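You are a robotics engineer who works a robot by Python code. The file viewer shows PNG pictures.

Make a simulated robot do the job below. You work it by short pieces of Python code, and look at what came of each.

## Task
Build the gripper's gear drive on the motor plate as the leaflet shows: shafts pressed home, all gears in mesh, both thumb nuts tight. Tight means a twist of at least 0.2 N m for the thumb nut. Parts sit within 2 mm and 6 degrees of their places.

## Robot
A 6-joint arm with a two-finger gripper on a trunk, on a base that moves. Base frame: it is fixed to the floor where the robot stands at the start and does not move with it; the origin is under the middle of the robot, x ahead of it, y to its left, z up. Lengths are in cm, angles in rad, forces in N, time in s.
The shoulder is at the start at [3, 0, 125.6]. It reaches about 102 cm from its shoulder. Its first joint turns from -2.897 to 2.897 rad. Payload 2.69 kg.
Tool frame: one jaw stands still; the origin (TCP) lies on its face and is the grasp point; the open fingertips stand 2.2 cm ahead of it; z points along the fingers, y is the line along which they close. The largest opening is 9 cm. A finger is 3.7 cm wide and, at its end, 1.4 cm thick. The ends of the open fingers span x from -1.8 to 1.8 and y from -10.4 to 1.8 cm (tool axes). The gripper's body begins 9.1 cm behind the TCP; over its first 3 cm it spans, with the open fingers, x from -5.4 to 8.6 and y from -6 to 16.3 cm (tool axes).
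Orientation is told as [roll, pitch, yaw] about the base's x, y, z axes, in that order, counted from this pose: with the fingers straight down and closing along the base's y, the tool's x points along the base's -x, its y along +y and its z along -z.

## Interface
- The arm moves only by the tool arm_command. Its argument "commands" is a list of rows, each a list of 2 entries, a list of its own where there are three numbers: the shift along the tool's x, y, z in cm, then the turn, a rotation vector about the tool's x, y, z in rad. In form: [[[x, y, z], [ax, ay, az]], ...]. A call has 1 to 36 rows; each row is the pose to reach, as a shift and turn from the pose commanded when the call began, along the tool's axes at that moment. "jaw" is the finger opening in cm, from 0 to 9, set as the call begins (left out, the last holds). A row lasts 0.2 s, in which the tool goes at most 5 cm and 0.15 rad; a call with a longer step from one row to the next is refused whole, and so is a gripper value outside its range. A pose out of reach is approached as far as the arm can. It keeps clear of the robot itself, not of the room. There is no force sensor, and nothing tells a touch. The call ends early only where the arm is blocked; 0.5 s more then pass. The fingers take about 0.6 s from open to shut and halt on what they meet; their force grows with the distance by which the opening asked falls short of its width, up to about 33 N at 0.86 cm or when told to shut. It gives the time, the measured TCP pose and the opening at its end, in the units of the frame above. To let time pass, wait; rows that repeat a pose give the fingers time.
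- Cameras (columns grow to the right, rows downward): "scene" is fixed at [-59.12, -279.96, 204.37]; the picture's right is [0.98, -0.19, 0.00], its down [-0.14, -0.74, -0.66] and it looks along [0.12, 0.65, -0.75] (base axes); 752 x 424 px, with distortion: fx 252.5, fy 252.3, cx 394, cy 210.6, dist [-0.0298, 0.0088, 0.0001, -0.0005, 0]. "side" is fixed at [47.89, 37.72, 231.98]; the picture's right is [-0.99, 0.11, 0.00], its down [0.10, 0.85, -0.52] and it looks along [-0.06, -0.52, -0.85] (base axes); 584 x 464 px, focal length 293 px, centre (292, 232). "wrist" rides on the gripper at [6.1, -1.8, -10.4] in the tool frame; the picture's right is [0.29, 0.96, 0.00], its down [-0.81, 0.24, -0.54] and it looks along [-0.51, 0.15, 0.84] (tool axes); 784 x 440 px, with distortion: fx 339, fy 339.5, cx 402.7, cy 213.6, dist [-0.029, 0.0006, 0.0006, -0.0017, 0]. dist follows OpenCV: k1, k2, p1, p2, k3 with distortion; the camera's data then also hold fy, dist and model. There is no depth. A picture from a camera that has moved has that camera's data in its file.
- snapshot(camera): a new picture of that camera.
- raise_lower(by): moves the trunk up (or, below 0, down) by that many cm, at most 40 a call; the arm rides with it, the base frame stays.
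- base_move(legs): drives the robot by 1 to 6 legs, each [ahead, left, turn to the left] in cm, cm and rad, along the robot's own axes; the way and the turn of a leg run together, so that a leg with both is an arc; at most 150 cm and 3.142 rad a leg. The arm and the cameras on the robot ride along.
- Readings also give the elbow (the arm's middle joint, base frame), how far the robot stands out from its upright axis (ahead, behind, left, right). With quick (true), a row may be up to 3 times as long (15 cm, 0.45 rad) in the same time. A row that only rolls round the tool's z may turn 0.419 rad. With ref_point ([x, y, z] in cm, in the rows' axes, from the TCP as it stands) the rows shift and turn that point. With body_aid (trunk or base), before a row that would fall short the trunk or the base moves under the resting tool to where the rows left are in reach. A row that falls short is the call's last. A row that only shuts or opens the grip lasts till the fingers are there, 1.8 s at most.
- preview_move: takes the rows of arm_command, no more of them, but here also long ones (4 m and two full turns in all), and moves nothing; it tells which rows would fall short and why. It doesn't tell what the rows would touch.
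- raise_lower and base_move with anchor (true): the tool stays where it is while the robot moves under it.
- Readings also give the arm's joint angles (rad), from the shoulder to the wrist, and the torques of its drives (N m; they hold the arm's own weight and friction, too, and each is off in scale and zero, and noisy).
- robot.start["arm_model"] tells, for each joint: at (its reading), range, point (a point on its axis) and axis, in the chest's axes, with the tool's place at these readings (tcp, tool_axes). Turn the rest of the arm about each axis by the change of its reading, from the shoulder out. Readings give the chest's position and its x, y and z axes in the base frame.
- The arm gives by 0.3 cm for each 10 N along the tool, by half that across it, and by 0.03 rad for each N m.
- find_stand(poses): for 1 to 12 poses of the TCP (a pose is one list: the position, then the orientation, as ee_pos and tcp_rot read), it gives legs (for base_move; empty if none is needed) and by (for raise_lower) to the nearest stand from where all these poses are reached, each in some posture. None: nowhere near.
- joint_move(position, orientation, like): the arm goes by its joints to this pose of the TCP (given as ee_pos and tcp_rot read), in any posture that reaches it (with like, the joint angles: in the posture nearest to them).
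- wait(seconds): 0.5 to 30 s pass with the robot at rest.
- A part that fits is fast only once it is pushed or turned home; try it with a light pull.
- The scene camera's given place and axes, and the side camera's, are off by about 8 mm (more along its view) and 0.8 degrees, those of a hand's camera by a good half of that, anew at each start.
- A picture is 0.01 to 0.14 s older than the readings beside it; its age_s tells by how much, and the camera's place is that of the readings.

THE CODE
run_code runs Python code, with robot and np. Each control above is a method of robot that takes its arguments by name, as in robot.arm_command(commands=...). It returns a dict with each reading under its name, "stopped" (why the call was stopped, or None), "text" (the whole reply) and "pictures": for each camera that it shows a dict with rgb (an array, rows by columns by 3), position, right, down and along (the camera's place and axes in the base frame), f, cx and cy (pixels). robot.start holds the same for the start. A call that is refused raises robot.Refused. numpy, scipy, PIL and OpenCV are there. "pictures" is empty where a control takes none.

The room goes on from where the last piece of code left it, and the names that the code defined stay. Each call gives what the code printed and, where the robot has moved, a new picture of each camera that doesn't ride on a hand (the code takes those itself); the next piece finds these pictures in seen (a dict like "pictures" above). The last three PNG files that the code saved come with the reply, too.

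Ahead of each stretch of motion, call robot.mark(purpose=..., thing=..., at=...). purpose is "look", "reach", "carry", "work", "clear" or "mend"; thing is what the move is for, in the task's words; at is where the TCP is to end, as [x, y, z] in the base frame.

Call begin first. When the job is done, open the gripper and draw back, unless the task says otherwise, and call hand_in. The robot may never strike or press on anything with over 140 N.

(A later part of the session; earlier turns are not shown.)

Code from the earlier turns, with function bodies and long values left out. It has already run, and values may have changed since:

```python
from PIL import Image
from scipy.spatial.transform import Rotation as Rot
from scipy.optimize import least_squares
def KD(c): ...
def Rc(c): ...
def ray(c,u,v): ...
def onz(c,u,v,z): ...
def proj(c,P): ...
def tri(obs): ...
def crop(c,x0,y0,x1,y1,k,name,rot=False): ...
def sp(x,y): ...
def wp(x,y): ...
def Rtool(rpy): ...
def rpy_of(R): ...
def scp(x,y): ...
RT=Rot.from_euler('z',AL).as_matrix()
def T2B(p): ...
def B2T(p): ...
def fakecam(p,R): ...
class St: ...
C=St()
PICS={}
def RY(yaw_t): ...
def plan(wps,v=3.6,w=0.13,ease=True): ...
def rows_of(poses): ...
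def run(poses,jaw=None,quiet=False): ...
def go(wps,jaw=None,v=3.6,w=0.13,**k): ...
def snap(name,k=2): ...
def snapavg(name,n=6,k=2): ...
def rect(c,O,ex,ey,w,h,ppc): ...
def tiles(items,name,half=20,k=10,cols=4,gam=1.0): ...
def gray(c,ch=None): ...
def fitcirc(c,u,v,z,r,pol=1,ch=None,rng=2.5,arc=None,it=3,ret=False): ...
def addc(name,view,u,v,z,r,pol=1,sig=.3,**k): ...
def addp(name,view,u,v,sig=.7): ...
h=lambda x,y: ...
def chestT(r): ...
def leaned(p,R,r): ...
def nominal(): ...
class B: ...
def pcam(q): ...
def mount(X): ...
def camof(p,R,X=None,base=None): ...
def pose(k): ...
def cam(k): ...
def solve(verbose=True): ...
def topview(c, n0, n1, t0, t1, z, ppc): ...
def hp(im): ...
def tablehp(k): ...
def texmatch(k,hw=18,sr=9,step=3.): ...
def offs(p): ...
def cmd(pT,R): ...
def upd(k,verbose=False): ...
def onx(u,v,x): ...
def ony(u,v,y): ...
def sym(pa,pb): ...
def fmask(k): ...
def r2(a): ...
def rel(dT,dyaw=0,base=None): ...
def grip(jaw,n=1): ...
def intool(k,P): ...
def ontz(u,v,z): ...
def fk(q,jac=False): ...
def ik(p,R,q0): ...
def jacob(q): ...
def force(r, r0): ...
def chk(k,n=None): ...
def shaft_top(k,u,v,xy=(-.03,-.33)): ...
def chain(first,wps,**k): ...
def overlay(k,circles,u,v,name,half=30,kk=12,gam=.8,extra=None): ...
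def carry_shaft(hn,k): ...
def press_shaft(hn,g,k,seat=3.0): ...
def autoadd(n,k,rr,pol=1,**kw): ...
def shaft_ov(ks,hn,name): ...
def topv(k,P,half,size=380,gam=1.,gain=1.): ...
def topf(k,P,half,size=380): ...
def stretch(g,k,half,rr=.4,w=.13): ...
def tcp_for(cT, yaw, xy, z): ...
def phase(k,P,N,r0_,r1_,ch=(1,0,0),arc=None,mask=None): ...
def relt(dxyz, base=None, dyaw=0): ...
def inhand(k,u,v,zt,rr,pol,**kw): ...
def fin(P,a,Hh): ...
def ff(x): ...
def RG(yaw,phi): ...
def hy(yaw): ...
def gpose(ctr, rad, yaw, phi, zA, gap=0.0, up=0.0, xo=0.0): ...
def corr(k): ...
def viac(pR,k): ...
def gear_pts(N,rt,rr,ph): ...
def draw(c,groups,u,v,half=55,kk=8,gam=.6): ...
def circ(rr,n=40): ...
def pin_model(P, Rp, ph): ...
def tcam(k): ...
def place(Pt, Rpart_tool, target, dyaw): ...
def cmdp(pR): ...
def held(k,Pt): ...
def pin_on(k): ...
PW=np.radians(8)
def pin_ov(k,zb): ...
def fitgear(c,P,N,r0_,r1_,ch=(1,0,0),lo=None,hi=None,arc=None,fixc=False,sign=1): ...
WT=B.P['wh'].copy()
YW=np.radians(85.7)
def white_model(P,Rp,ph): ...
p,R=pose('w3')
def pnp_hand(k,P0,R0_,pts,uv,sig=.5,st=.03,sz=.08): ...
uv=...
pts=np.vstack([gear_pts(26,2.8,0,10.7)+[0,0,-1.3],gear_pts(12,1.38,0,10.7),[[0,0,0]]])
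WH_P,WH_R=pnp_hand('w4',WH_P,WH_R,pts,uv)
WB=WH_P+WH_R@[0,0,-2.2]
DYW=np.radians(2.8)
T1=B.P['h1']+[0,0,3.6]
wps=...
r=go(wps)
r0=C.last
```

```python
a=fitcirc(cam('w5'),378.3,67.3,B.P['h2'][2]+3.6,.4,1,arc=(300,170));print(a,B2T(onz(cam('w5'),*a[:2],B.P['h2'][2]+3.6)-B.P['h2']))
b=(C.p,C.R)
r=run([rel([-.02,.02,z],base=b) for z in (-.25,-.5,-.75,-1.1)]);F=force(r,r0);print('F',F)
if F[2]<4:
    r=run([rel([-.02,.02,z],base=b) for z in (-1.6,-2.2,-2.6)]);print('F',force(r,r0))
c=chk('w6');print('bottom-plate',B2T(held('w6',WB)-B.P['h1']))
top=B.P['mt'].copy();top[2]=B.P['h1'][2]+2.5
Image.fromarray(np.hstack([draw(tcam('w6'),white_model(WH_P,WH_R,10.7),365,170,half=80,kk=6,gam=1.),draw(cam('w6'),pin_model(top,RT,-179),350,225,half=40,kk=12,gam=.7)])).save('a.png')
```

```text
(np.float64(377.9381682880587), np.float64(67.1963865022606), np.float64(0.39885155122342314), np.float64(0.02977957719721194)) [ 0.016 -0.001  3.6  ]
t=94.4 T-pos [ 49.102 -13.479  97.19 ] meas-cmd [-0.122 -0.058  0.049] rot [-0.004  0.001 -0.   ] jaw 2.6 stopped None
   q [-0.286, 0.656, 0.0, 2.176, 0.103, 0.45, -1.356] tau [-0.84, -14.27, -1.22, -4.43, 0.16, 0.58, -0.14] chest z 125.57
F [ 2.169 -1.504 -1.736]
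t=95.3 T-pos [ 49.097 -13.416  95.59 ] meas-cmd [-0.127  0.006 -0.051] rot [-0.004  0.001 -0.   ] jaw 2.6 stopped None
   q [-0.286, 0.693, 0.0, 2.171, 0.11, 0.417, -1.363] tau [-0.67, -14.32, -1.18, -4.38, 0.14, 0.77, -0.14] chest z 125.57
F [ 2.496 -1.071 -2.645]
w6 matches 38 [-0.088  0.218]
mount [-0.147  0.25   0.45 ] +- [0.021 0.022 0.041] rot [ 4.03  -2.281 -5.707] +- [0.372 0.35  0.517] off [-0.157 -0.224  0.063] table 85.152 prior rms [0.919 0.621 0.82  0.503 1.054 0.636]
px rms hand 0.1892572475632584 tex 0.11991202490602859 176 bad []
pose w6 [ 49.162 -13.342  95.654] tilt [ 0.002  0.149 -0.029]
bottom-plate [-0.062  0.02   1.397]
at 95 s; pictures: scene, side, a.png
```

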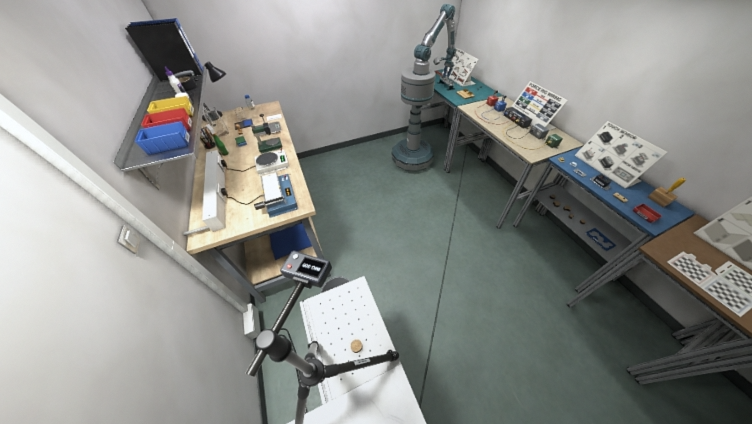

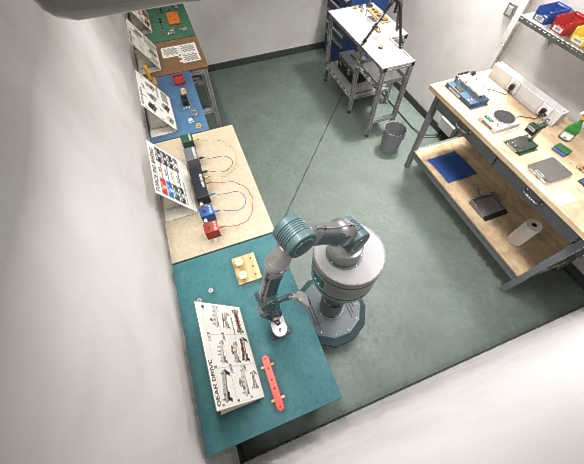

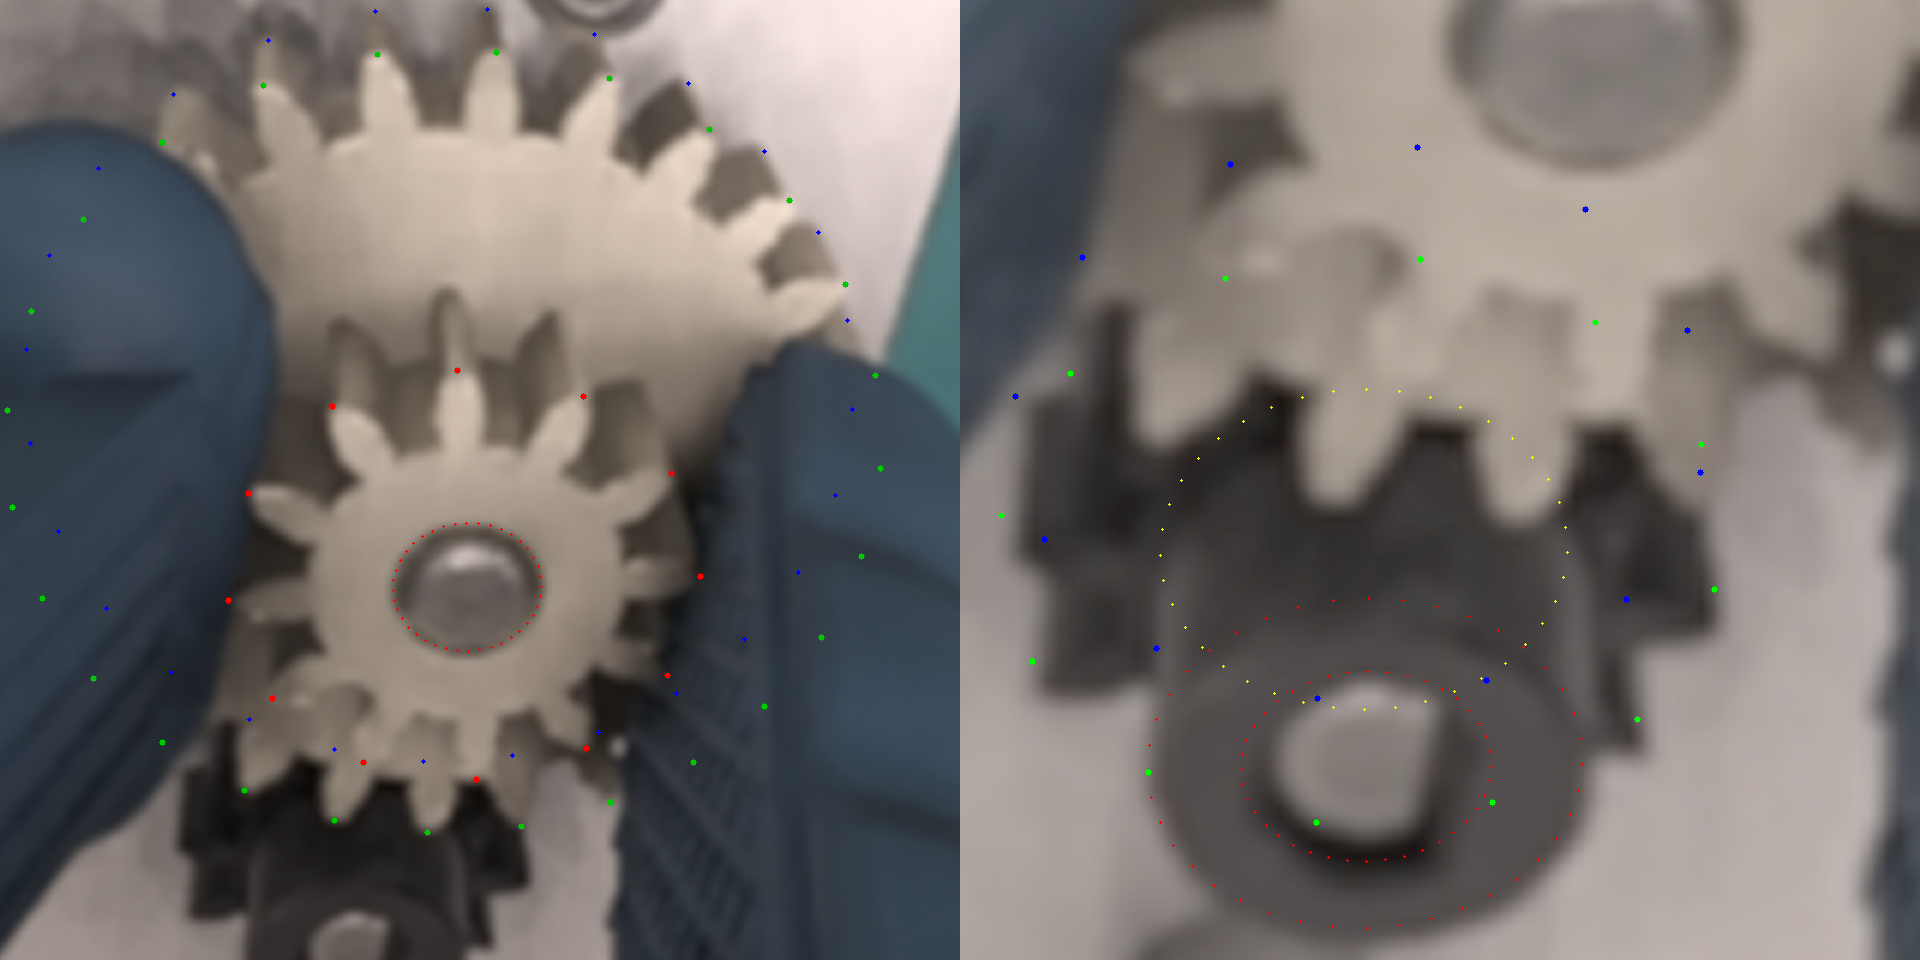

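```python
robot.mark(purpose="work",thing="white gear (into mesh)",at=(C.p+[0,0,-1.0]).tolist())
r0=C.last;b=(C.p,C.R)
r=run([rel([.05,0,z],base=b) for z in (-.15,-.4)]);F=force(r,r0);print('F',F)
if F[2]<4.5:
    r=run([rel([.05,0,z],base=b) for z in (-.7,-.98,-1.15)]);print('F',force(r,r0))
c=chk('w7');print('bottom-plate',B2T(held('w7',WB)-B.P['h1']),'give',pose('w7')[0][2]-C.p[2])
Image.fromarray(np.hstack([draw(tcam('w7'),white_model(WH_P,WH_R,10.7),365,170,half=80,kk=6,gam=1.),draw(cam('w7'),pin_model(top+[0,0,.1],RT,-179),350,235,half=40,kk=12,gam=.7)])).save('a.png')
```

```text
t=96.0 T-pos [ 49.143 -13.396  95.21 ] meas-cmd [-0.131  0.025 -0.031] rot [-0.005 -0.002 -0.001] jaw 2.6 stopped None
   q [-0.286, 0.702, 0.0, 2.169, 0.112, 0.41, -1.367] tau [-0.04, -13.53, -1.34, -4.56, 0.15, 0.8, -0.16] chest z 125.57
F [-0.441  1.123  1.456]
t=96.8 T-pos [ 49.187 -13.386  94.77 ] meas-cmd [-0.088  0.035  0.279] rot [-0.003 -0.003 -0.001] jaw 2.56 stopped None
   q [-0.286, 0.716, 0.0, 2.166, 0.117, 0.398, -1.372] tau [-0.48, -11.35, -1.4, -3.45, 0.12, 0.38, -0.14] chest z 125.58
F [-0.221  0.414  7.934]
w7 matches 34 [-0.011  0.03 ]
mount [-0.147  0.252  0.45 ] +- [0.021 0.022 0.041] rot [ 4.019 -2.302 -5.738] +- [0.372 0.349 0.515] off [-0.157 -0.225  0.062] table 85.151 prior rms [0.911 0.625 0.817 0.502 1.045 0.629]
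px rms hand 0.18893657769020877 tex 0.121084324042954 176 bad []
pose w7 [ 49.192 -13.347  94.804] tilt [ 0.003  0.148 -0.029]
bottom-plate [-0.028  0.02   0.549] give 0.31303245961976245
at 97 s; pictures: scene, side, a.png
```

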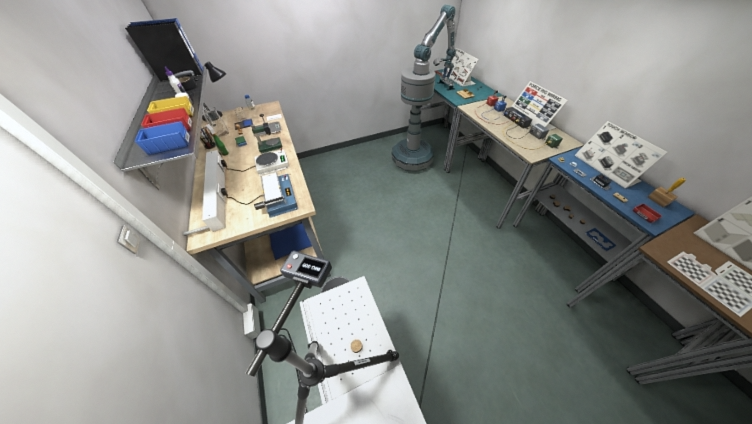

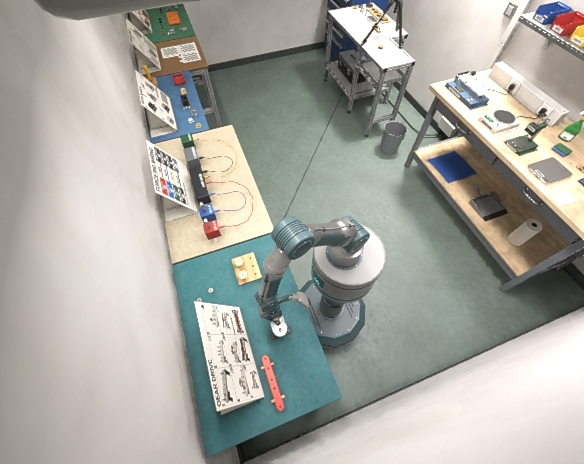

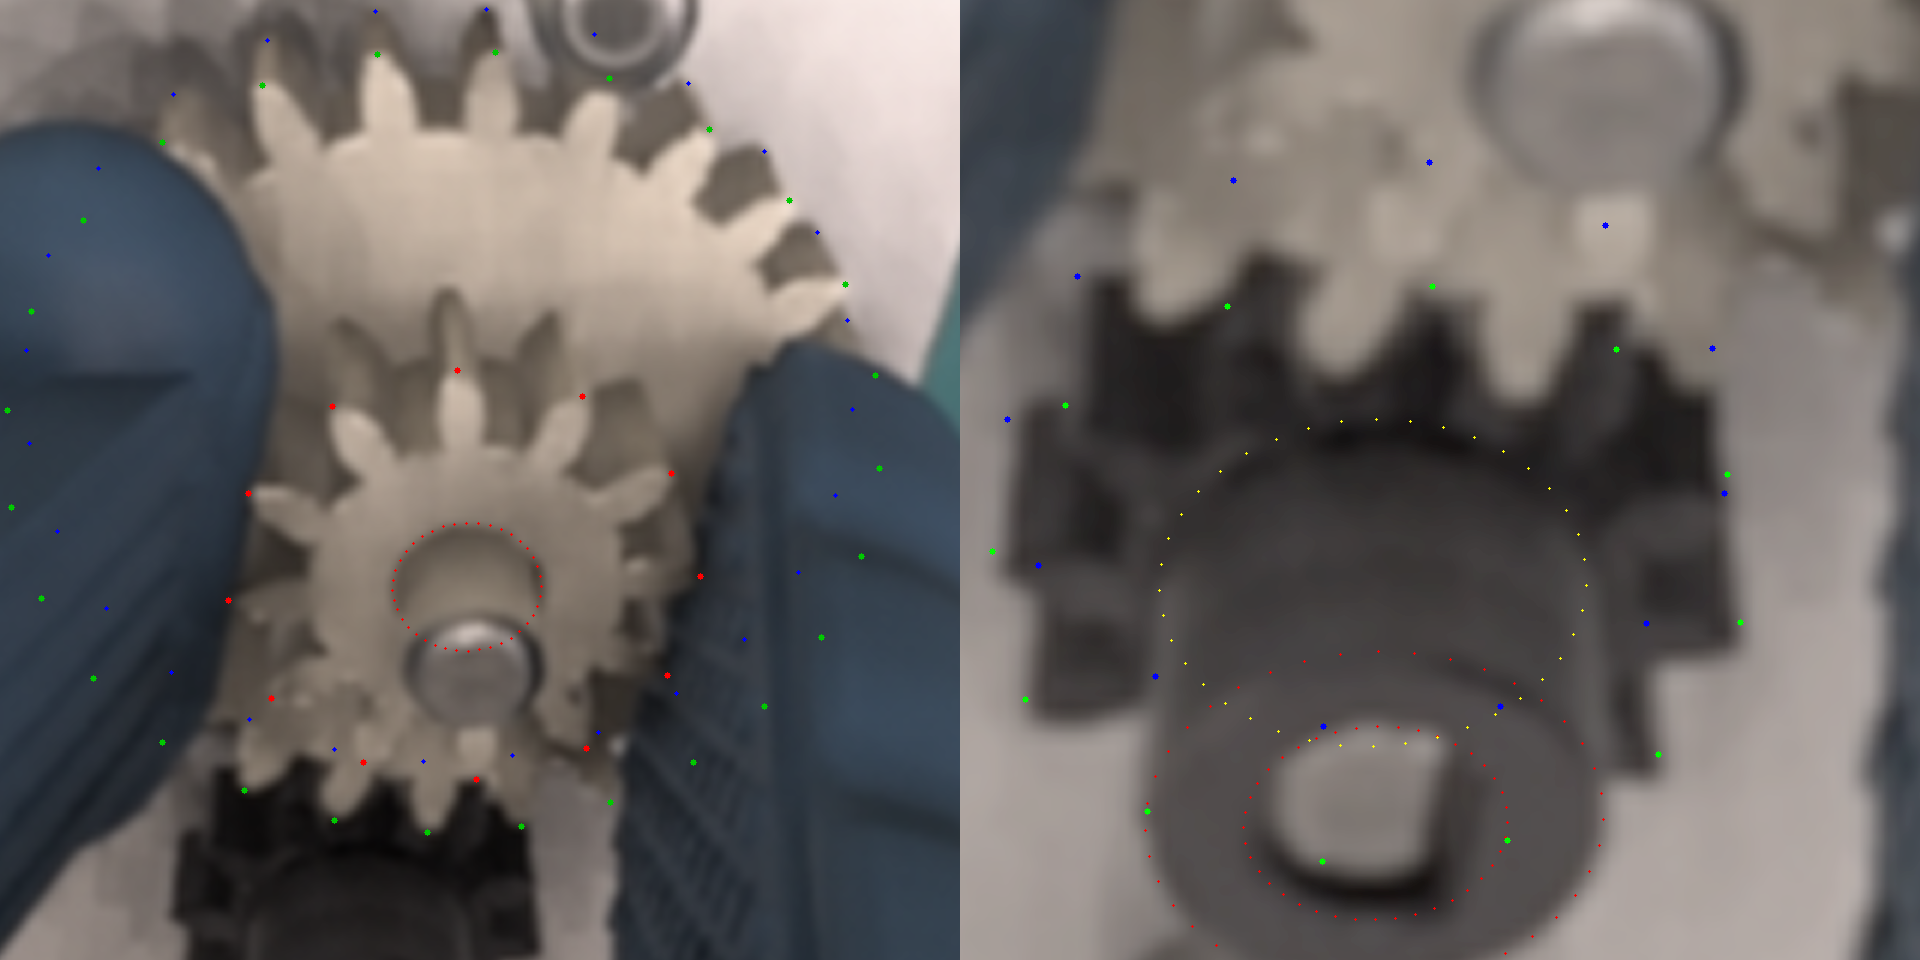

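```python
for n,k,arc in [('y2','p4',(-170,60)),('y2','p5',(-170,50)),('y2','p6',(-150,40)),('y1','q1',None),('y1','p17',(20,200)),('y1','p1',None)]:
    print(n,k,fitgear(cam(k),B.P[n],24,2.25,2.5,ch=(1,.5,-.5),arc=arc,fixc=True)[1])
robot.mark(purpose="clear",thing="white gear",at=(C.p+T2B([-.3,0,4.5])).tolist())
r=run([rel([0,0,.28])])
first=[rel([0,0,.05]),rel([-.15,0,.2]),rel([-.3,0,.6]),rel([-.35,0,1.8]),rel([-.35,0,3.6])]
r=run(first,jaw=3.5)
c=snapavg('w8');upd('w8')
WTOP=B.P['h1']+[0,0,2.7]
print(fitgear(cam('w8'),WTOP,12,1.05,1.35,arc=(160,30),fixc=True)[1],fitgear(cam('w8'),WTOP-[0,0,1.3],26,2.45,2.72,arc=(200,340),fixc=True)[1])
Image.fromarray(np.hstack([topv('y' and 'w8',WTOP-[0,0,1.3]+T2B([0,1.5,0]),4.2,800),topv('p5',B.P['y2'],3,800)])).save('a.png')
```

```text
y2 p4 0.47030566012577946
y2 p5 0.5488954480825411
y2 p6 0.26144113259739604
y1 q1 0.27912117481420873
y1 p17 0.2630396019017751
y1 p1 0.24308601186155573
t=97.2 T-pos [ 49.196 -13.389  94.78 ] meas-cmd [-0.078  0.033  0.009] rot [-0.005 -0.002 -0.001] jaw 2.59 stopped None
   q [-0.286, 0.714, 0.0, 2.166, 0.115, 0.401, -1.37] tau [-0.49, -14.1, -1.35, -4.42, -0.03, 0.75, -0.07] chest z 125.56
t=99.0 T-pos [ 48.548 -13.26   98.23 ] meas-cmd [-0.376  0.161 -0.141] rot [-0.005  0.    -0.001] jaw 3.47 stopped None
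   q [-0.29, 0.625, 0.0, 2.192, 0.101, 0.464, -1.349] tau [0.63, -13.28, -1.67, -5.13, 0.04, 0.47, -0.13] chest z 125.57
w8 matches 40 [0.05  0.281]
mount [-0.144  0.253  0.451] +- [0.021 0.022 0.041] rot [ 3.998 -2.264 -5.841] +- [0.371 0.348 0.511] off [-0.164 -0.228  0.057] table 85.149 prior rms [0.909 0.623 0.816 0.5   1.057 0.634]
px rms hand 0.18927879049715315 tex 0.11988748660057524 176 bad []
pose w8 [ 48.649 -13.297  98.272] tilt [ 0.002  0.15  -0.029]
12.258912894935621 -1.0702760273011211
at 99 s; pictures: scene, side, w8.png, a.png
```

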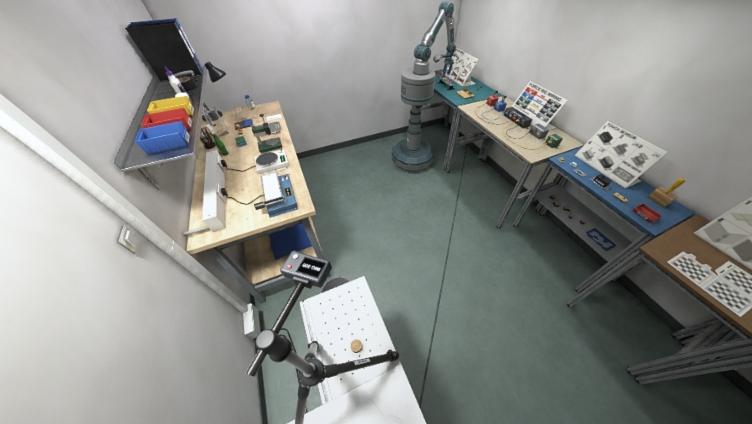

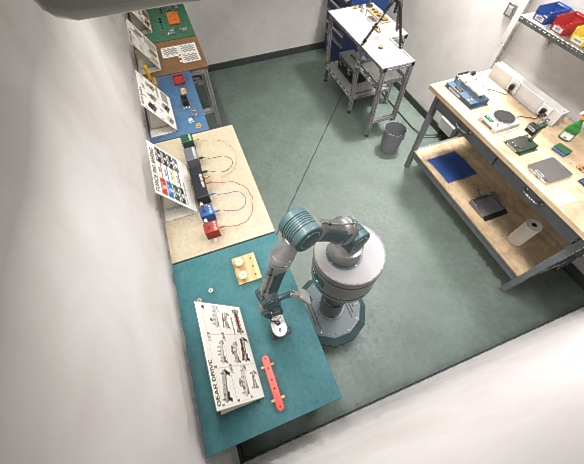

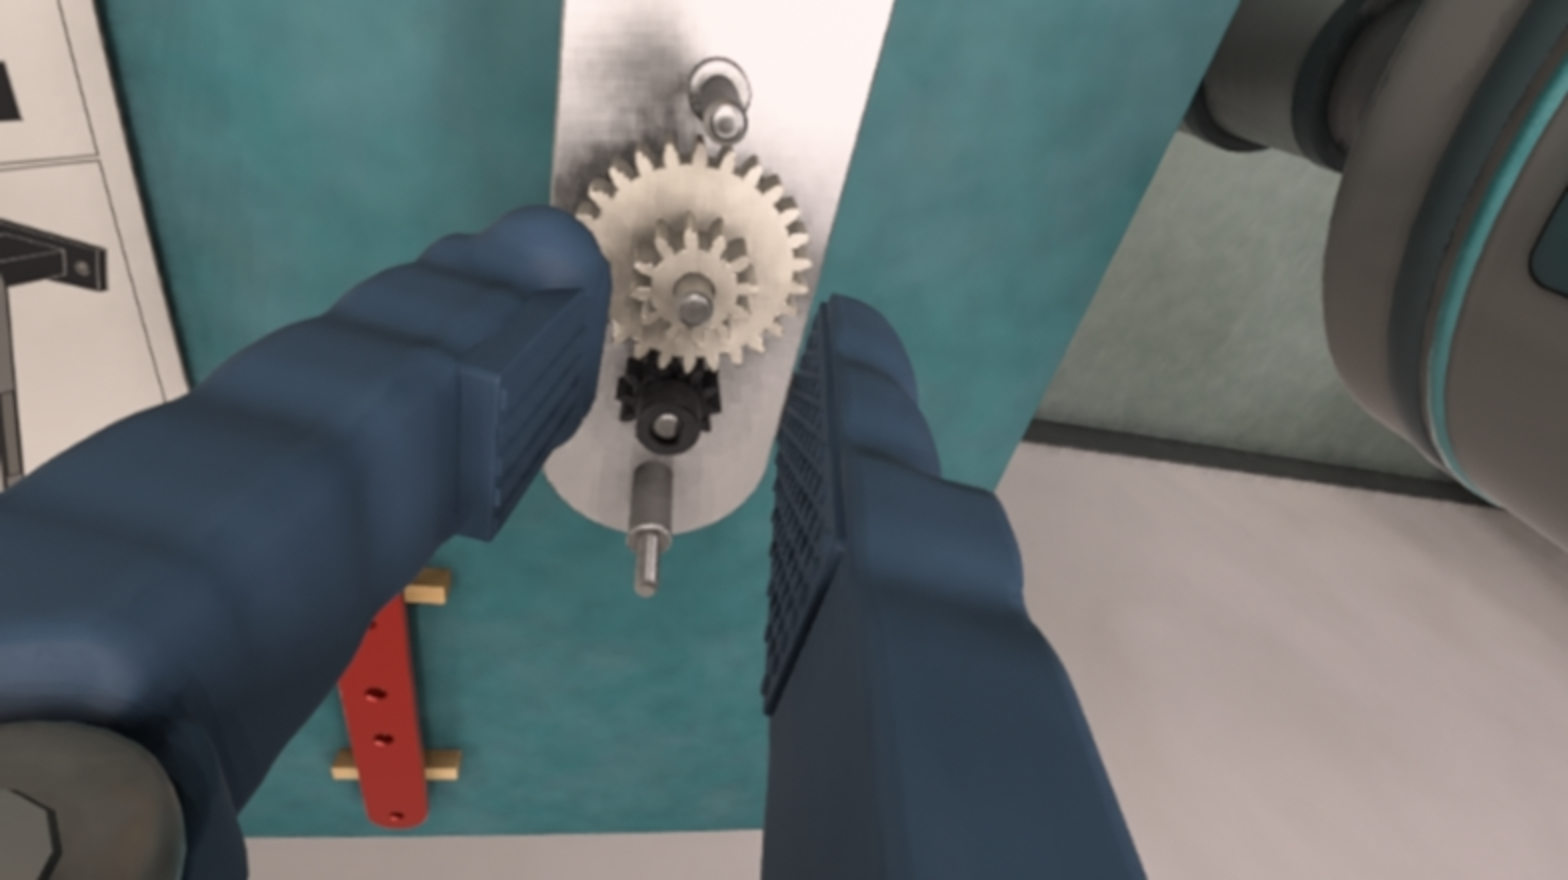

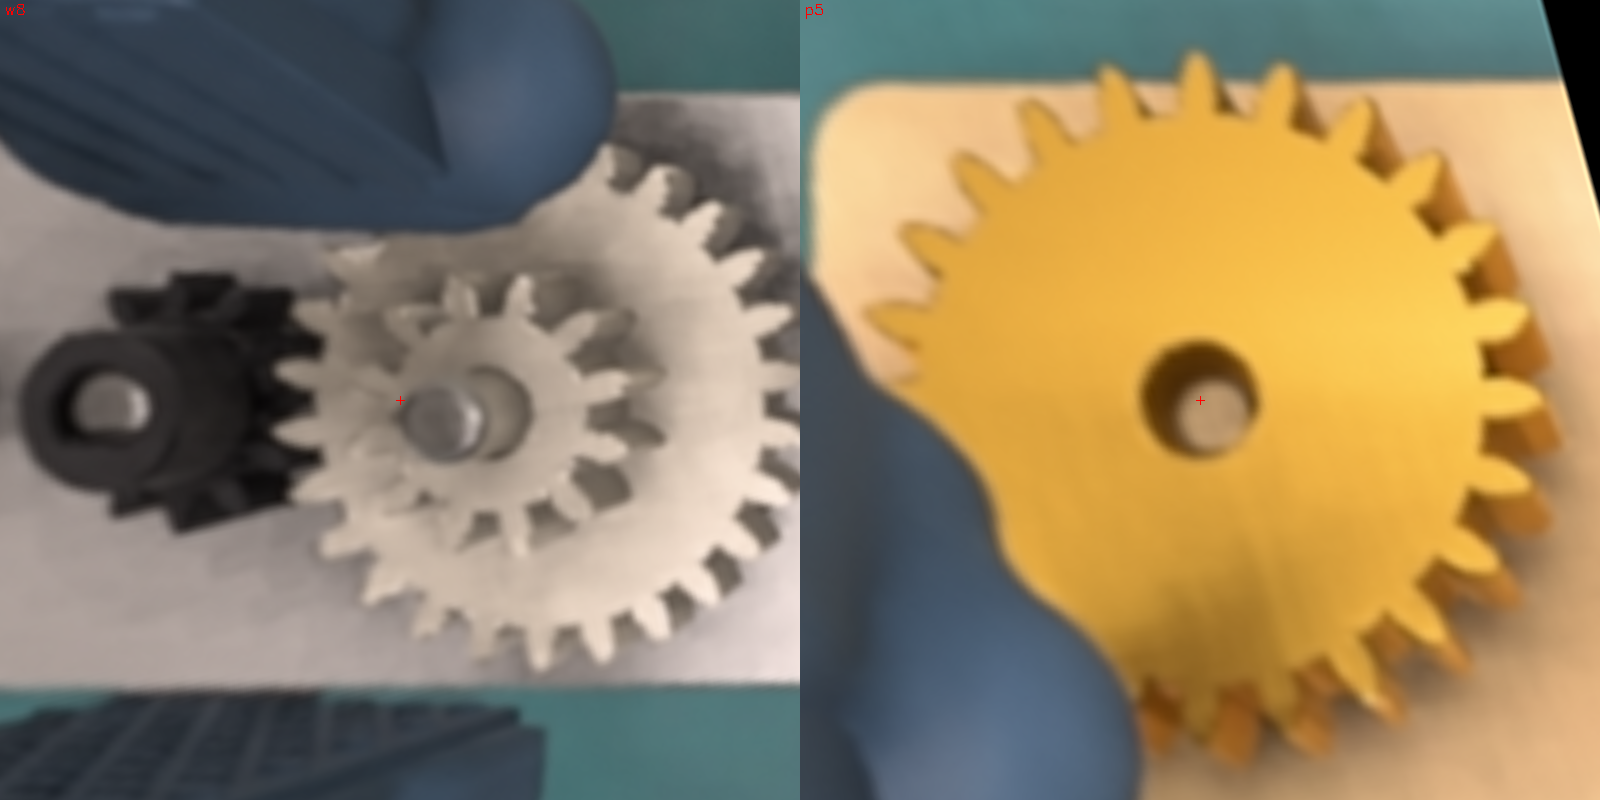

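```python
YA=np.radians(97.8);Y2=B.P['y2'].copy()
robot.mark(purpose="reach",thing="yellow gear",at=gpose(Y2,2.58,YA,0,.3)[0].tolist())
r=go([cmd([50,-18,99.6],RG(np.radians(90),.11)),cmd([54.5,-30,98.5],RG(np.radians(95),.03)),cmdp(gpose(Y2,2.58,YA,0,.3,.55,4.6)),cmdp(gpose(Y2,2.58,YA,0,.3,.5,2.0)),cmdp(gpose(Y2,2.58,YA,0,.3,.38,0.1))],jaw=6.3,v=3.2)
c=snapavg('y1');upd('y1')
def yel_model(P,Rp,ph):
    f=lambda Q,z:P+(Q+[0,0,z])@Rp.T
    return [(f(circ(.44),0),(255,0,0),1),(f(gear_pts(24,2.6,0,ph),0),(255,0,0),3),(f(gear_pts(24,2.6,0,ph),-.9),(0,0,255),2)]
print('edge in tool',intool('y1',B.P['y2']+hy(YA)*2.58))
Image.fromarray(draw(cam('y1'),yel_model(B.P['y2'],RT,.3),320,180,half=95,kk=6,gam=1.)).save('a.png')
```

```text
t=102.3 T-pos [ 56.442 -41.017  89.31 ] meas-cmd [-0.186 -0.015  0.141] rot [-0.003  0.002 -0.002] jaw 6.26 stopped None
   q [0.323, 0.885, 0.0, 1.986, -0.007, 0.267, -2.028] tau [-0.34, -15.98, -1.55, -4.94, -0.09, 0.18, -0.06] chest z 125.59
y1 matches 36 [-0.057  0.3  ]
mount [-0.146  0.252  0.447] +- [0.021 0.022 0.041] rot [ 4.07  -2.303 -5.724] +- [0.365 0.342 0.506] off [-0.169 -0.23   0.055] table 85.155 prior rms [0.905 0.636 0.81  0.5   1.065 0.642]
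px rms hand 0.18839628880222054 tex 0.12184119358954604 177 bad []
pose y1 [ 56.483 -41.035  89.202] tilt [-0.002  0.002  0.136]
edge in tool [-0.085 -0.406  0.357]
at 102 s; pictures: scene, side, y1.png, a.png
```

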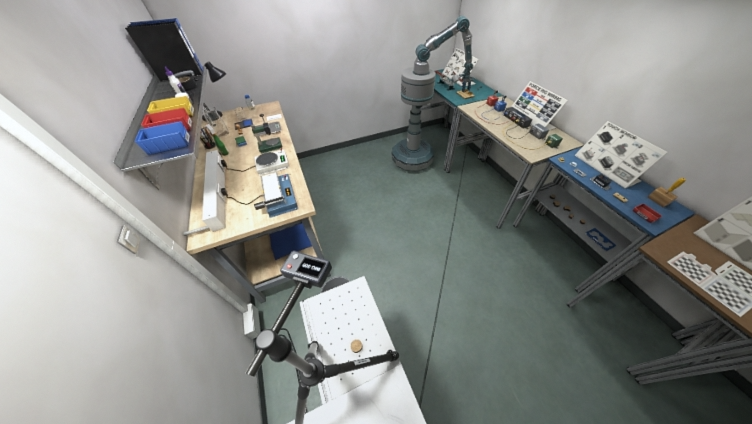

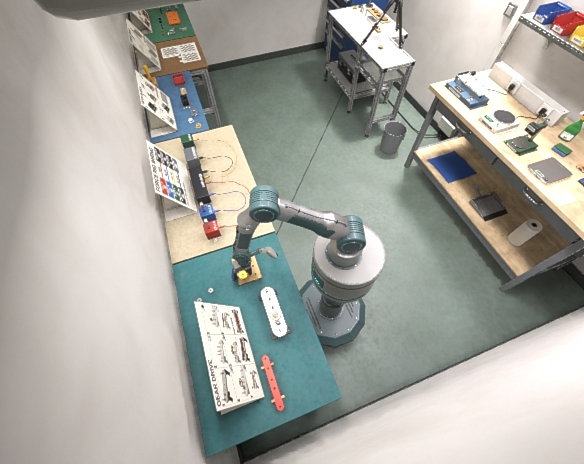

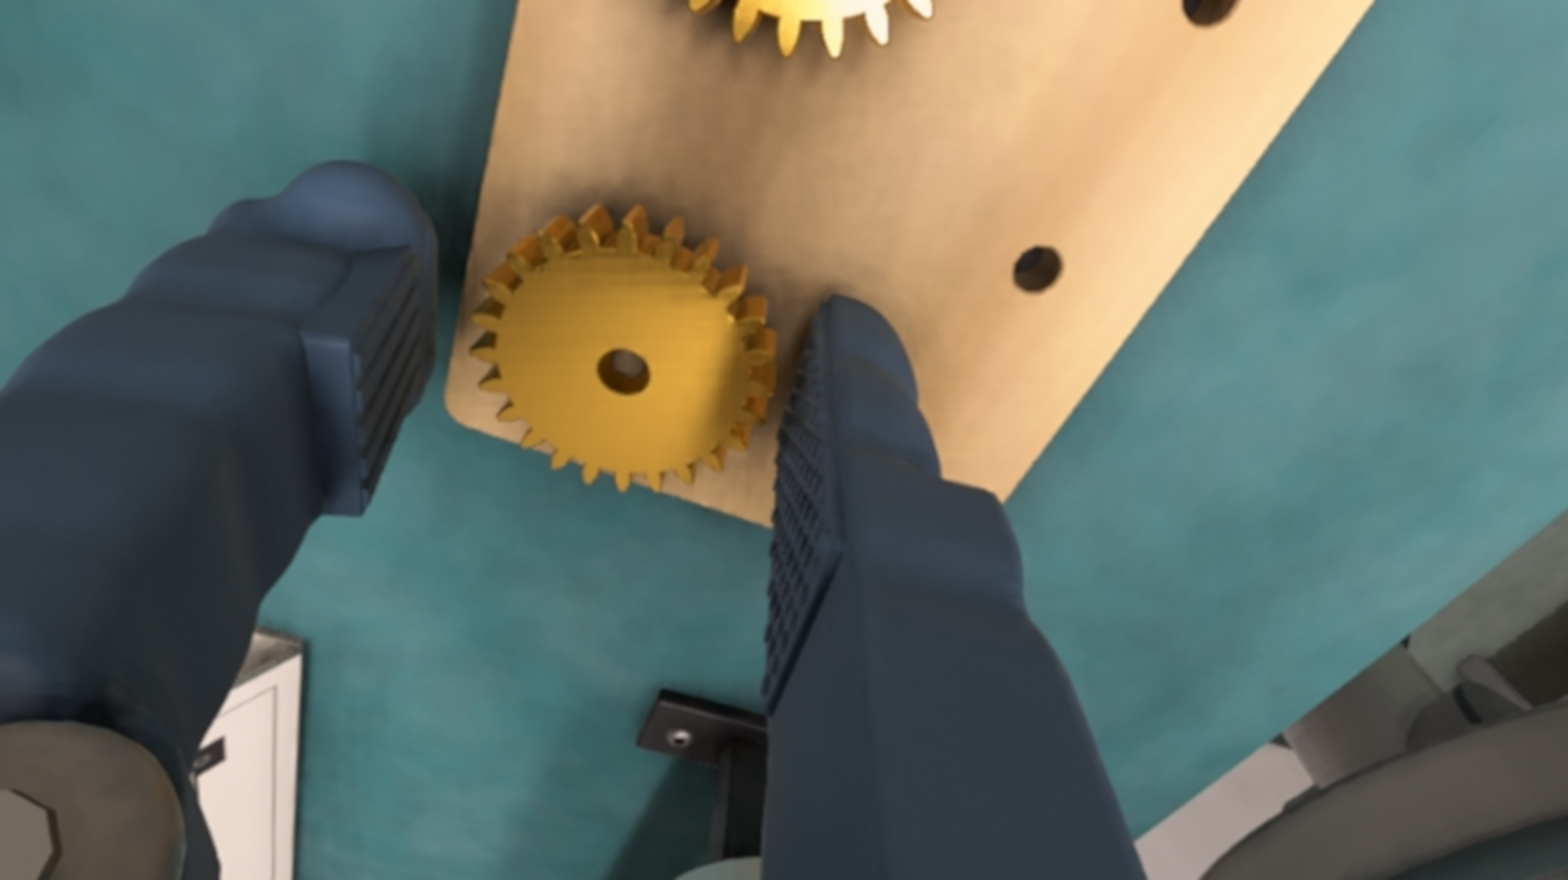

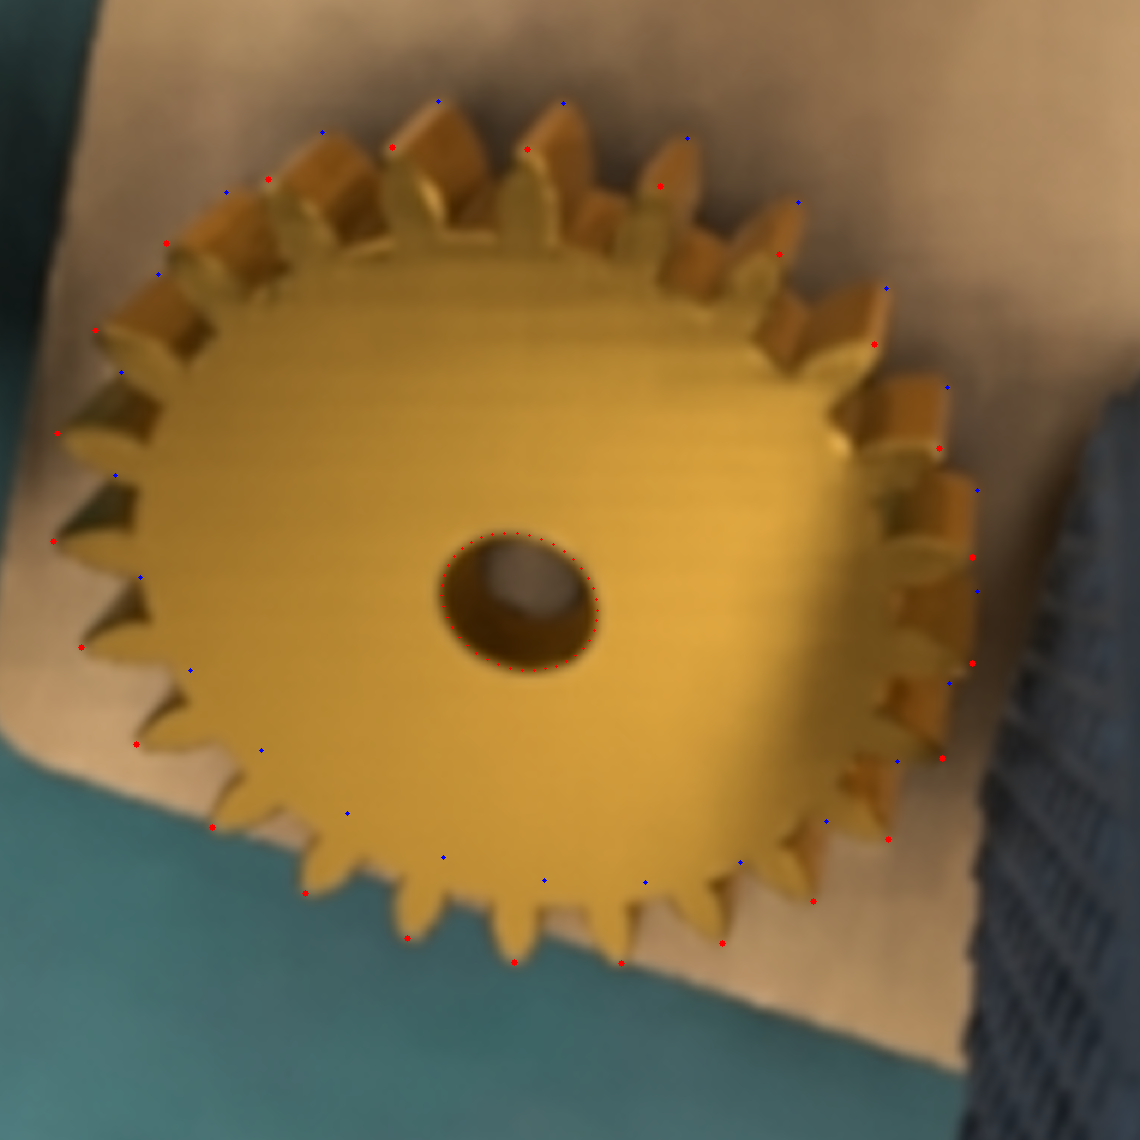

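```python
g=intool('y1',B.P['y2']+hy(YA)*2.58)
r=run([relt([g[0],g[1]-.03,.03])]);r=grip(4.5)
c=chk('y2')
p,R=pose('y2');YE_P=R.T@(B.P['y2']-p);YE_R=R.T@RT
robot.mark(purpose="carry",thing="yellow gear",at=T2B([47.8,-17.5,94.1]).tolist())
r=run([rel([0,0,z]) for z in (.4,1.2,2.6,4.0)])
c=snapavg('y3',k=0);upd('y3')
def fit_yellow(k,P0,R0_,ph):
    # bore centre and tooth phase in the hand, the gear's plane taken as given
    c=dict(PICS[k]);Rw=RT@R0_.T;cc=camof(np.zeros(3),Rw,base=c);Pw=Rw@P0
    a=fitcirc(cc,*proj(cc,Pw)[0],Pw[2],.44,1,rng=4,it=5);Pb=onz(cc,*a[:2],Pw[2])
    Pg,p2=fitgear(cc,Pb,24,2.25,2.5,ch=(1,.5,-.5))
    _,p3=fitgear(cc,Pb,24,2.25,2.5,ch=(1,.5,-.5),fixc=True,arc=(30,160))
    print('bore shift',B2T(Pb-Pw),'r',round(a[2],3),'teeth centre',B2T(Pg-Pb),'phase',round(p2,2),round(p3,2))
    return Rw.T@Pb,p2
YE_P,phy=fit_yellow('y3',YE_P,YE_R,.3)
Image.fromarray(np.hstack([draw(tcam(k),yel_model(YE_P,YE_R,phy),325,180,half=90,kk=5,gam=1.) for k in ['y2','y3']])).save('a.png')
```

```text
t=102.9 T-pos [ 56.836 -40.835  89.27 ] meas-cmd [-0.212  0.024  0.131] rot [-0.004  0.004 -0.002] jaw 6.26 stopped None
   q [0.318, 0.888, 0.0, 1.976, -0.007, 0.276, -2.021] tau [-0.19, -16.72, -1.32, -4.56, 0.03, -0.04, -0.03] chest z 125.59
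t=104.0 T-pos [ 56.89  -40.828  89.24 ] meas-cmd [-0.158  0.031  0.101] rot [-0.002  0.004 -0.001] jaw 5.07 stopped None
   q [0.318, 0.89, 0.0, 1.972, -0.002, 0.279, -2.028] tau [1.14, -16.17, -1.41, -5.27, -0.03, -0.06, 0.03] chest z 125.59
y2 matches 36 [-0.082  0.237]
mount [-0.146  0.252  0.447] +- [0.021 0.022 0.041] rot [ 4.091 -2.347 -5.703] +- [0.36  0.338 0.503] off [-0.17  -0.23   0.055] table 85.156 prior rms [0.902 0.64  0.805 0.502 1.057 0.635]
px rms hand 0.18871305832019472 tex 0.12192510347878738 177 bad []
pose y2 [ 56.945 -40.843  89.145] tilt [-0.     0.004  0.136]
t=105.3 T-pos [ 56.851 -40.86   93.17 ] meas-cmd [-0.197 -0.     0.031] rot [-0.005  0.006  0.001] jaw 5.07 stopped None
   q [0.316, 0.799, 0.0, 1.997, -0.003, 0.346, -2.025] tau [0.0, -16.09, -1.4, -5.87, 0.04, 0.21, -0.12] chest z 125.59
y3 matches 42 [-0.142  0.182]
mount [-0.145  0.252  0.448] +- [0.021 0.021 0.041] rot [ 4.087 -2.341 -5.778] +- [0.356 0.333 0.498] off [-0.173 -0.232  0.053] table 85.155 prior rms [0.901 0.643 0.8   0.502 1.05  0.648]
px rms hand 0.18910257887331394 tex 0.12177265358246814 177 bad []
pose y3 [ 56.993 -40.855  93.203] tilt [-0.001  0.003  0.136]
bore shift [0.047 0.056 0.   ] r 0.438 teeth centre [-0.022 -0.007  0.   ] phase -0.4 -0.01
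at 105 s; pictures: scene, side, a.png
```

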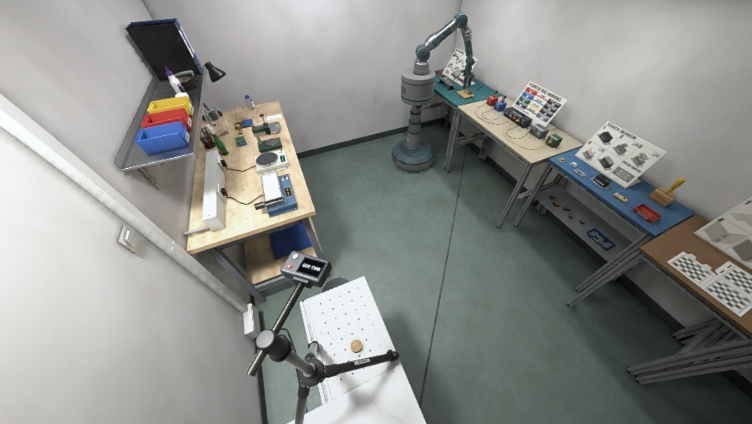

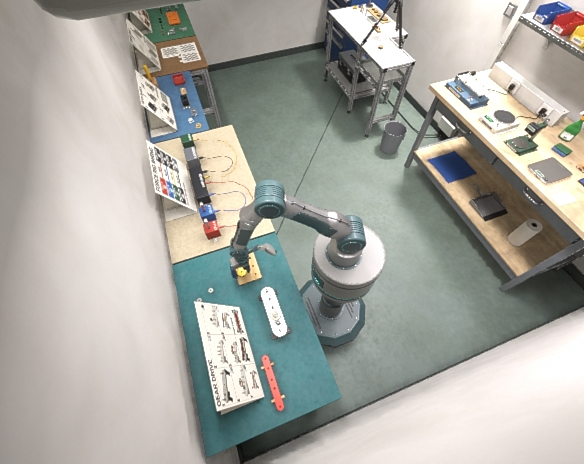

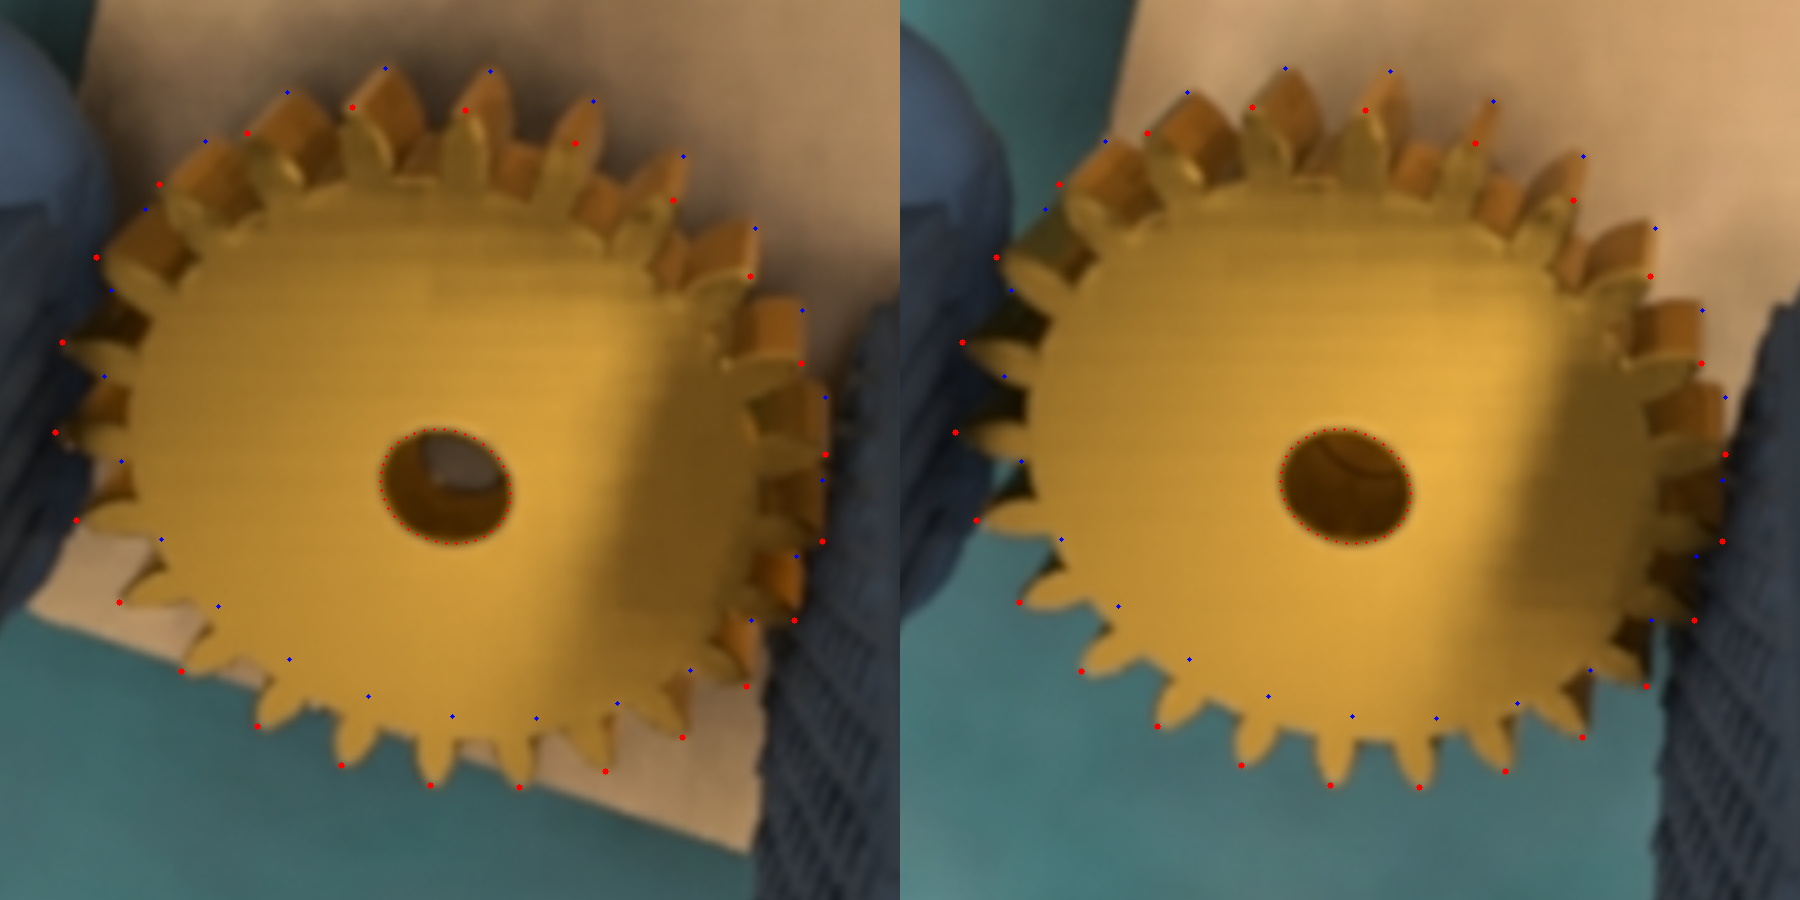

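```python
YB=YE_P+YE_R@[0,0,-2.2];DYY=np.radians(1.15)
T2=B.P['h2']+[0,0,3.65]
wps=[cmdp(place(YB,YE_R,T2B([56,-35,95]),DYY)),cmdp(place(YB,YE_R,T2B([52,-25,97.6]),DYY)),cmdp(place(YB,YE_R,T2+T2B([.1,-.6,2.3]),DYY)),cmdp(place(YB,YE_R,T2+[0,0,.45],DYY))]
r=go(wps)
c=snapavg('y4');upd('y4');r0=C.last
YE_P,phy=fit_yellow('y4',YE_P,YE_R,.3);YB=YE_P+YE_R@[0,0,-2.2]
print('bottom-top',B2T(held('y4',YB)-B.P['h2']-[0,0,3.65]),'axis',B2T(pose('y4')[1]@YE_R[:,2]))
a=fitcirc(cam('y4'),*proj(cam('y4'),B.P['h3']+[0,0,3.6])[0],B.P['h2'][2]+3.6,.4,1);print(a,B2T(onz(cam('y4'),*a[:2],B.P['h2'][2]+3.6)-B.P['h3']))
```

```text
t=107.7 T-pos [ 47.749 -17.265  97.57 ] meas-cmd [-0.145  0.345 -0.071] rot [-0.002  0.001  0.003] jaw 5.07 stopped None
   q [-0.222, 0.585, 0.0, 2.342, 0.014, 0.216, -1.529] tau [0.35, -12.77, -1.72, -4.4, -0.21, 0.03, 0.07] chest z 125.53
y4 matches 32 [-0.192  0.116]
mount [-0.144  0.248  0.456] +- [0.021 0.021 0.041] rot [ 4.098 -2.345 -5.64 ] +- [0.355 0.332 0.495] off [-0.169 -0.226  0.051] table 85.148 prior rms [0.901 0.64  0.805 0.508 1.065 0.647]
px rms hand 0.189278519021099 tex 0.12219863071402415 179 bad []
pose y4 [ 47.886 -17.277  97.532] tilt [0.001 0.004 0.159]
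bore shift [-0.004 -0.006  0.   ] r 0.436 teeth centre [ 0.001 -0.005  0.   ] phase -0.22 -0.39
bottom-top [0.032 0.269 0.289] axis [ 0.    -0.001  1.   ]
(np.float64(390.82957612682293), np.float64(29.142217457632555), np.float64(0.4077544741377585), np.float64(0.5280162750698687)) [-0.068 -0.039  3.6  ]
at 108 s; pictures: scene, side, y4.png
```

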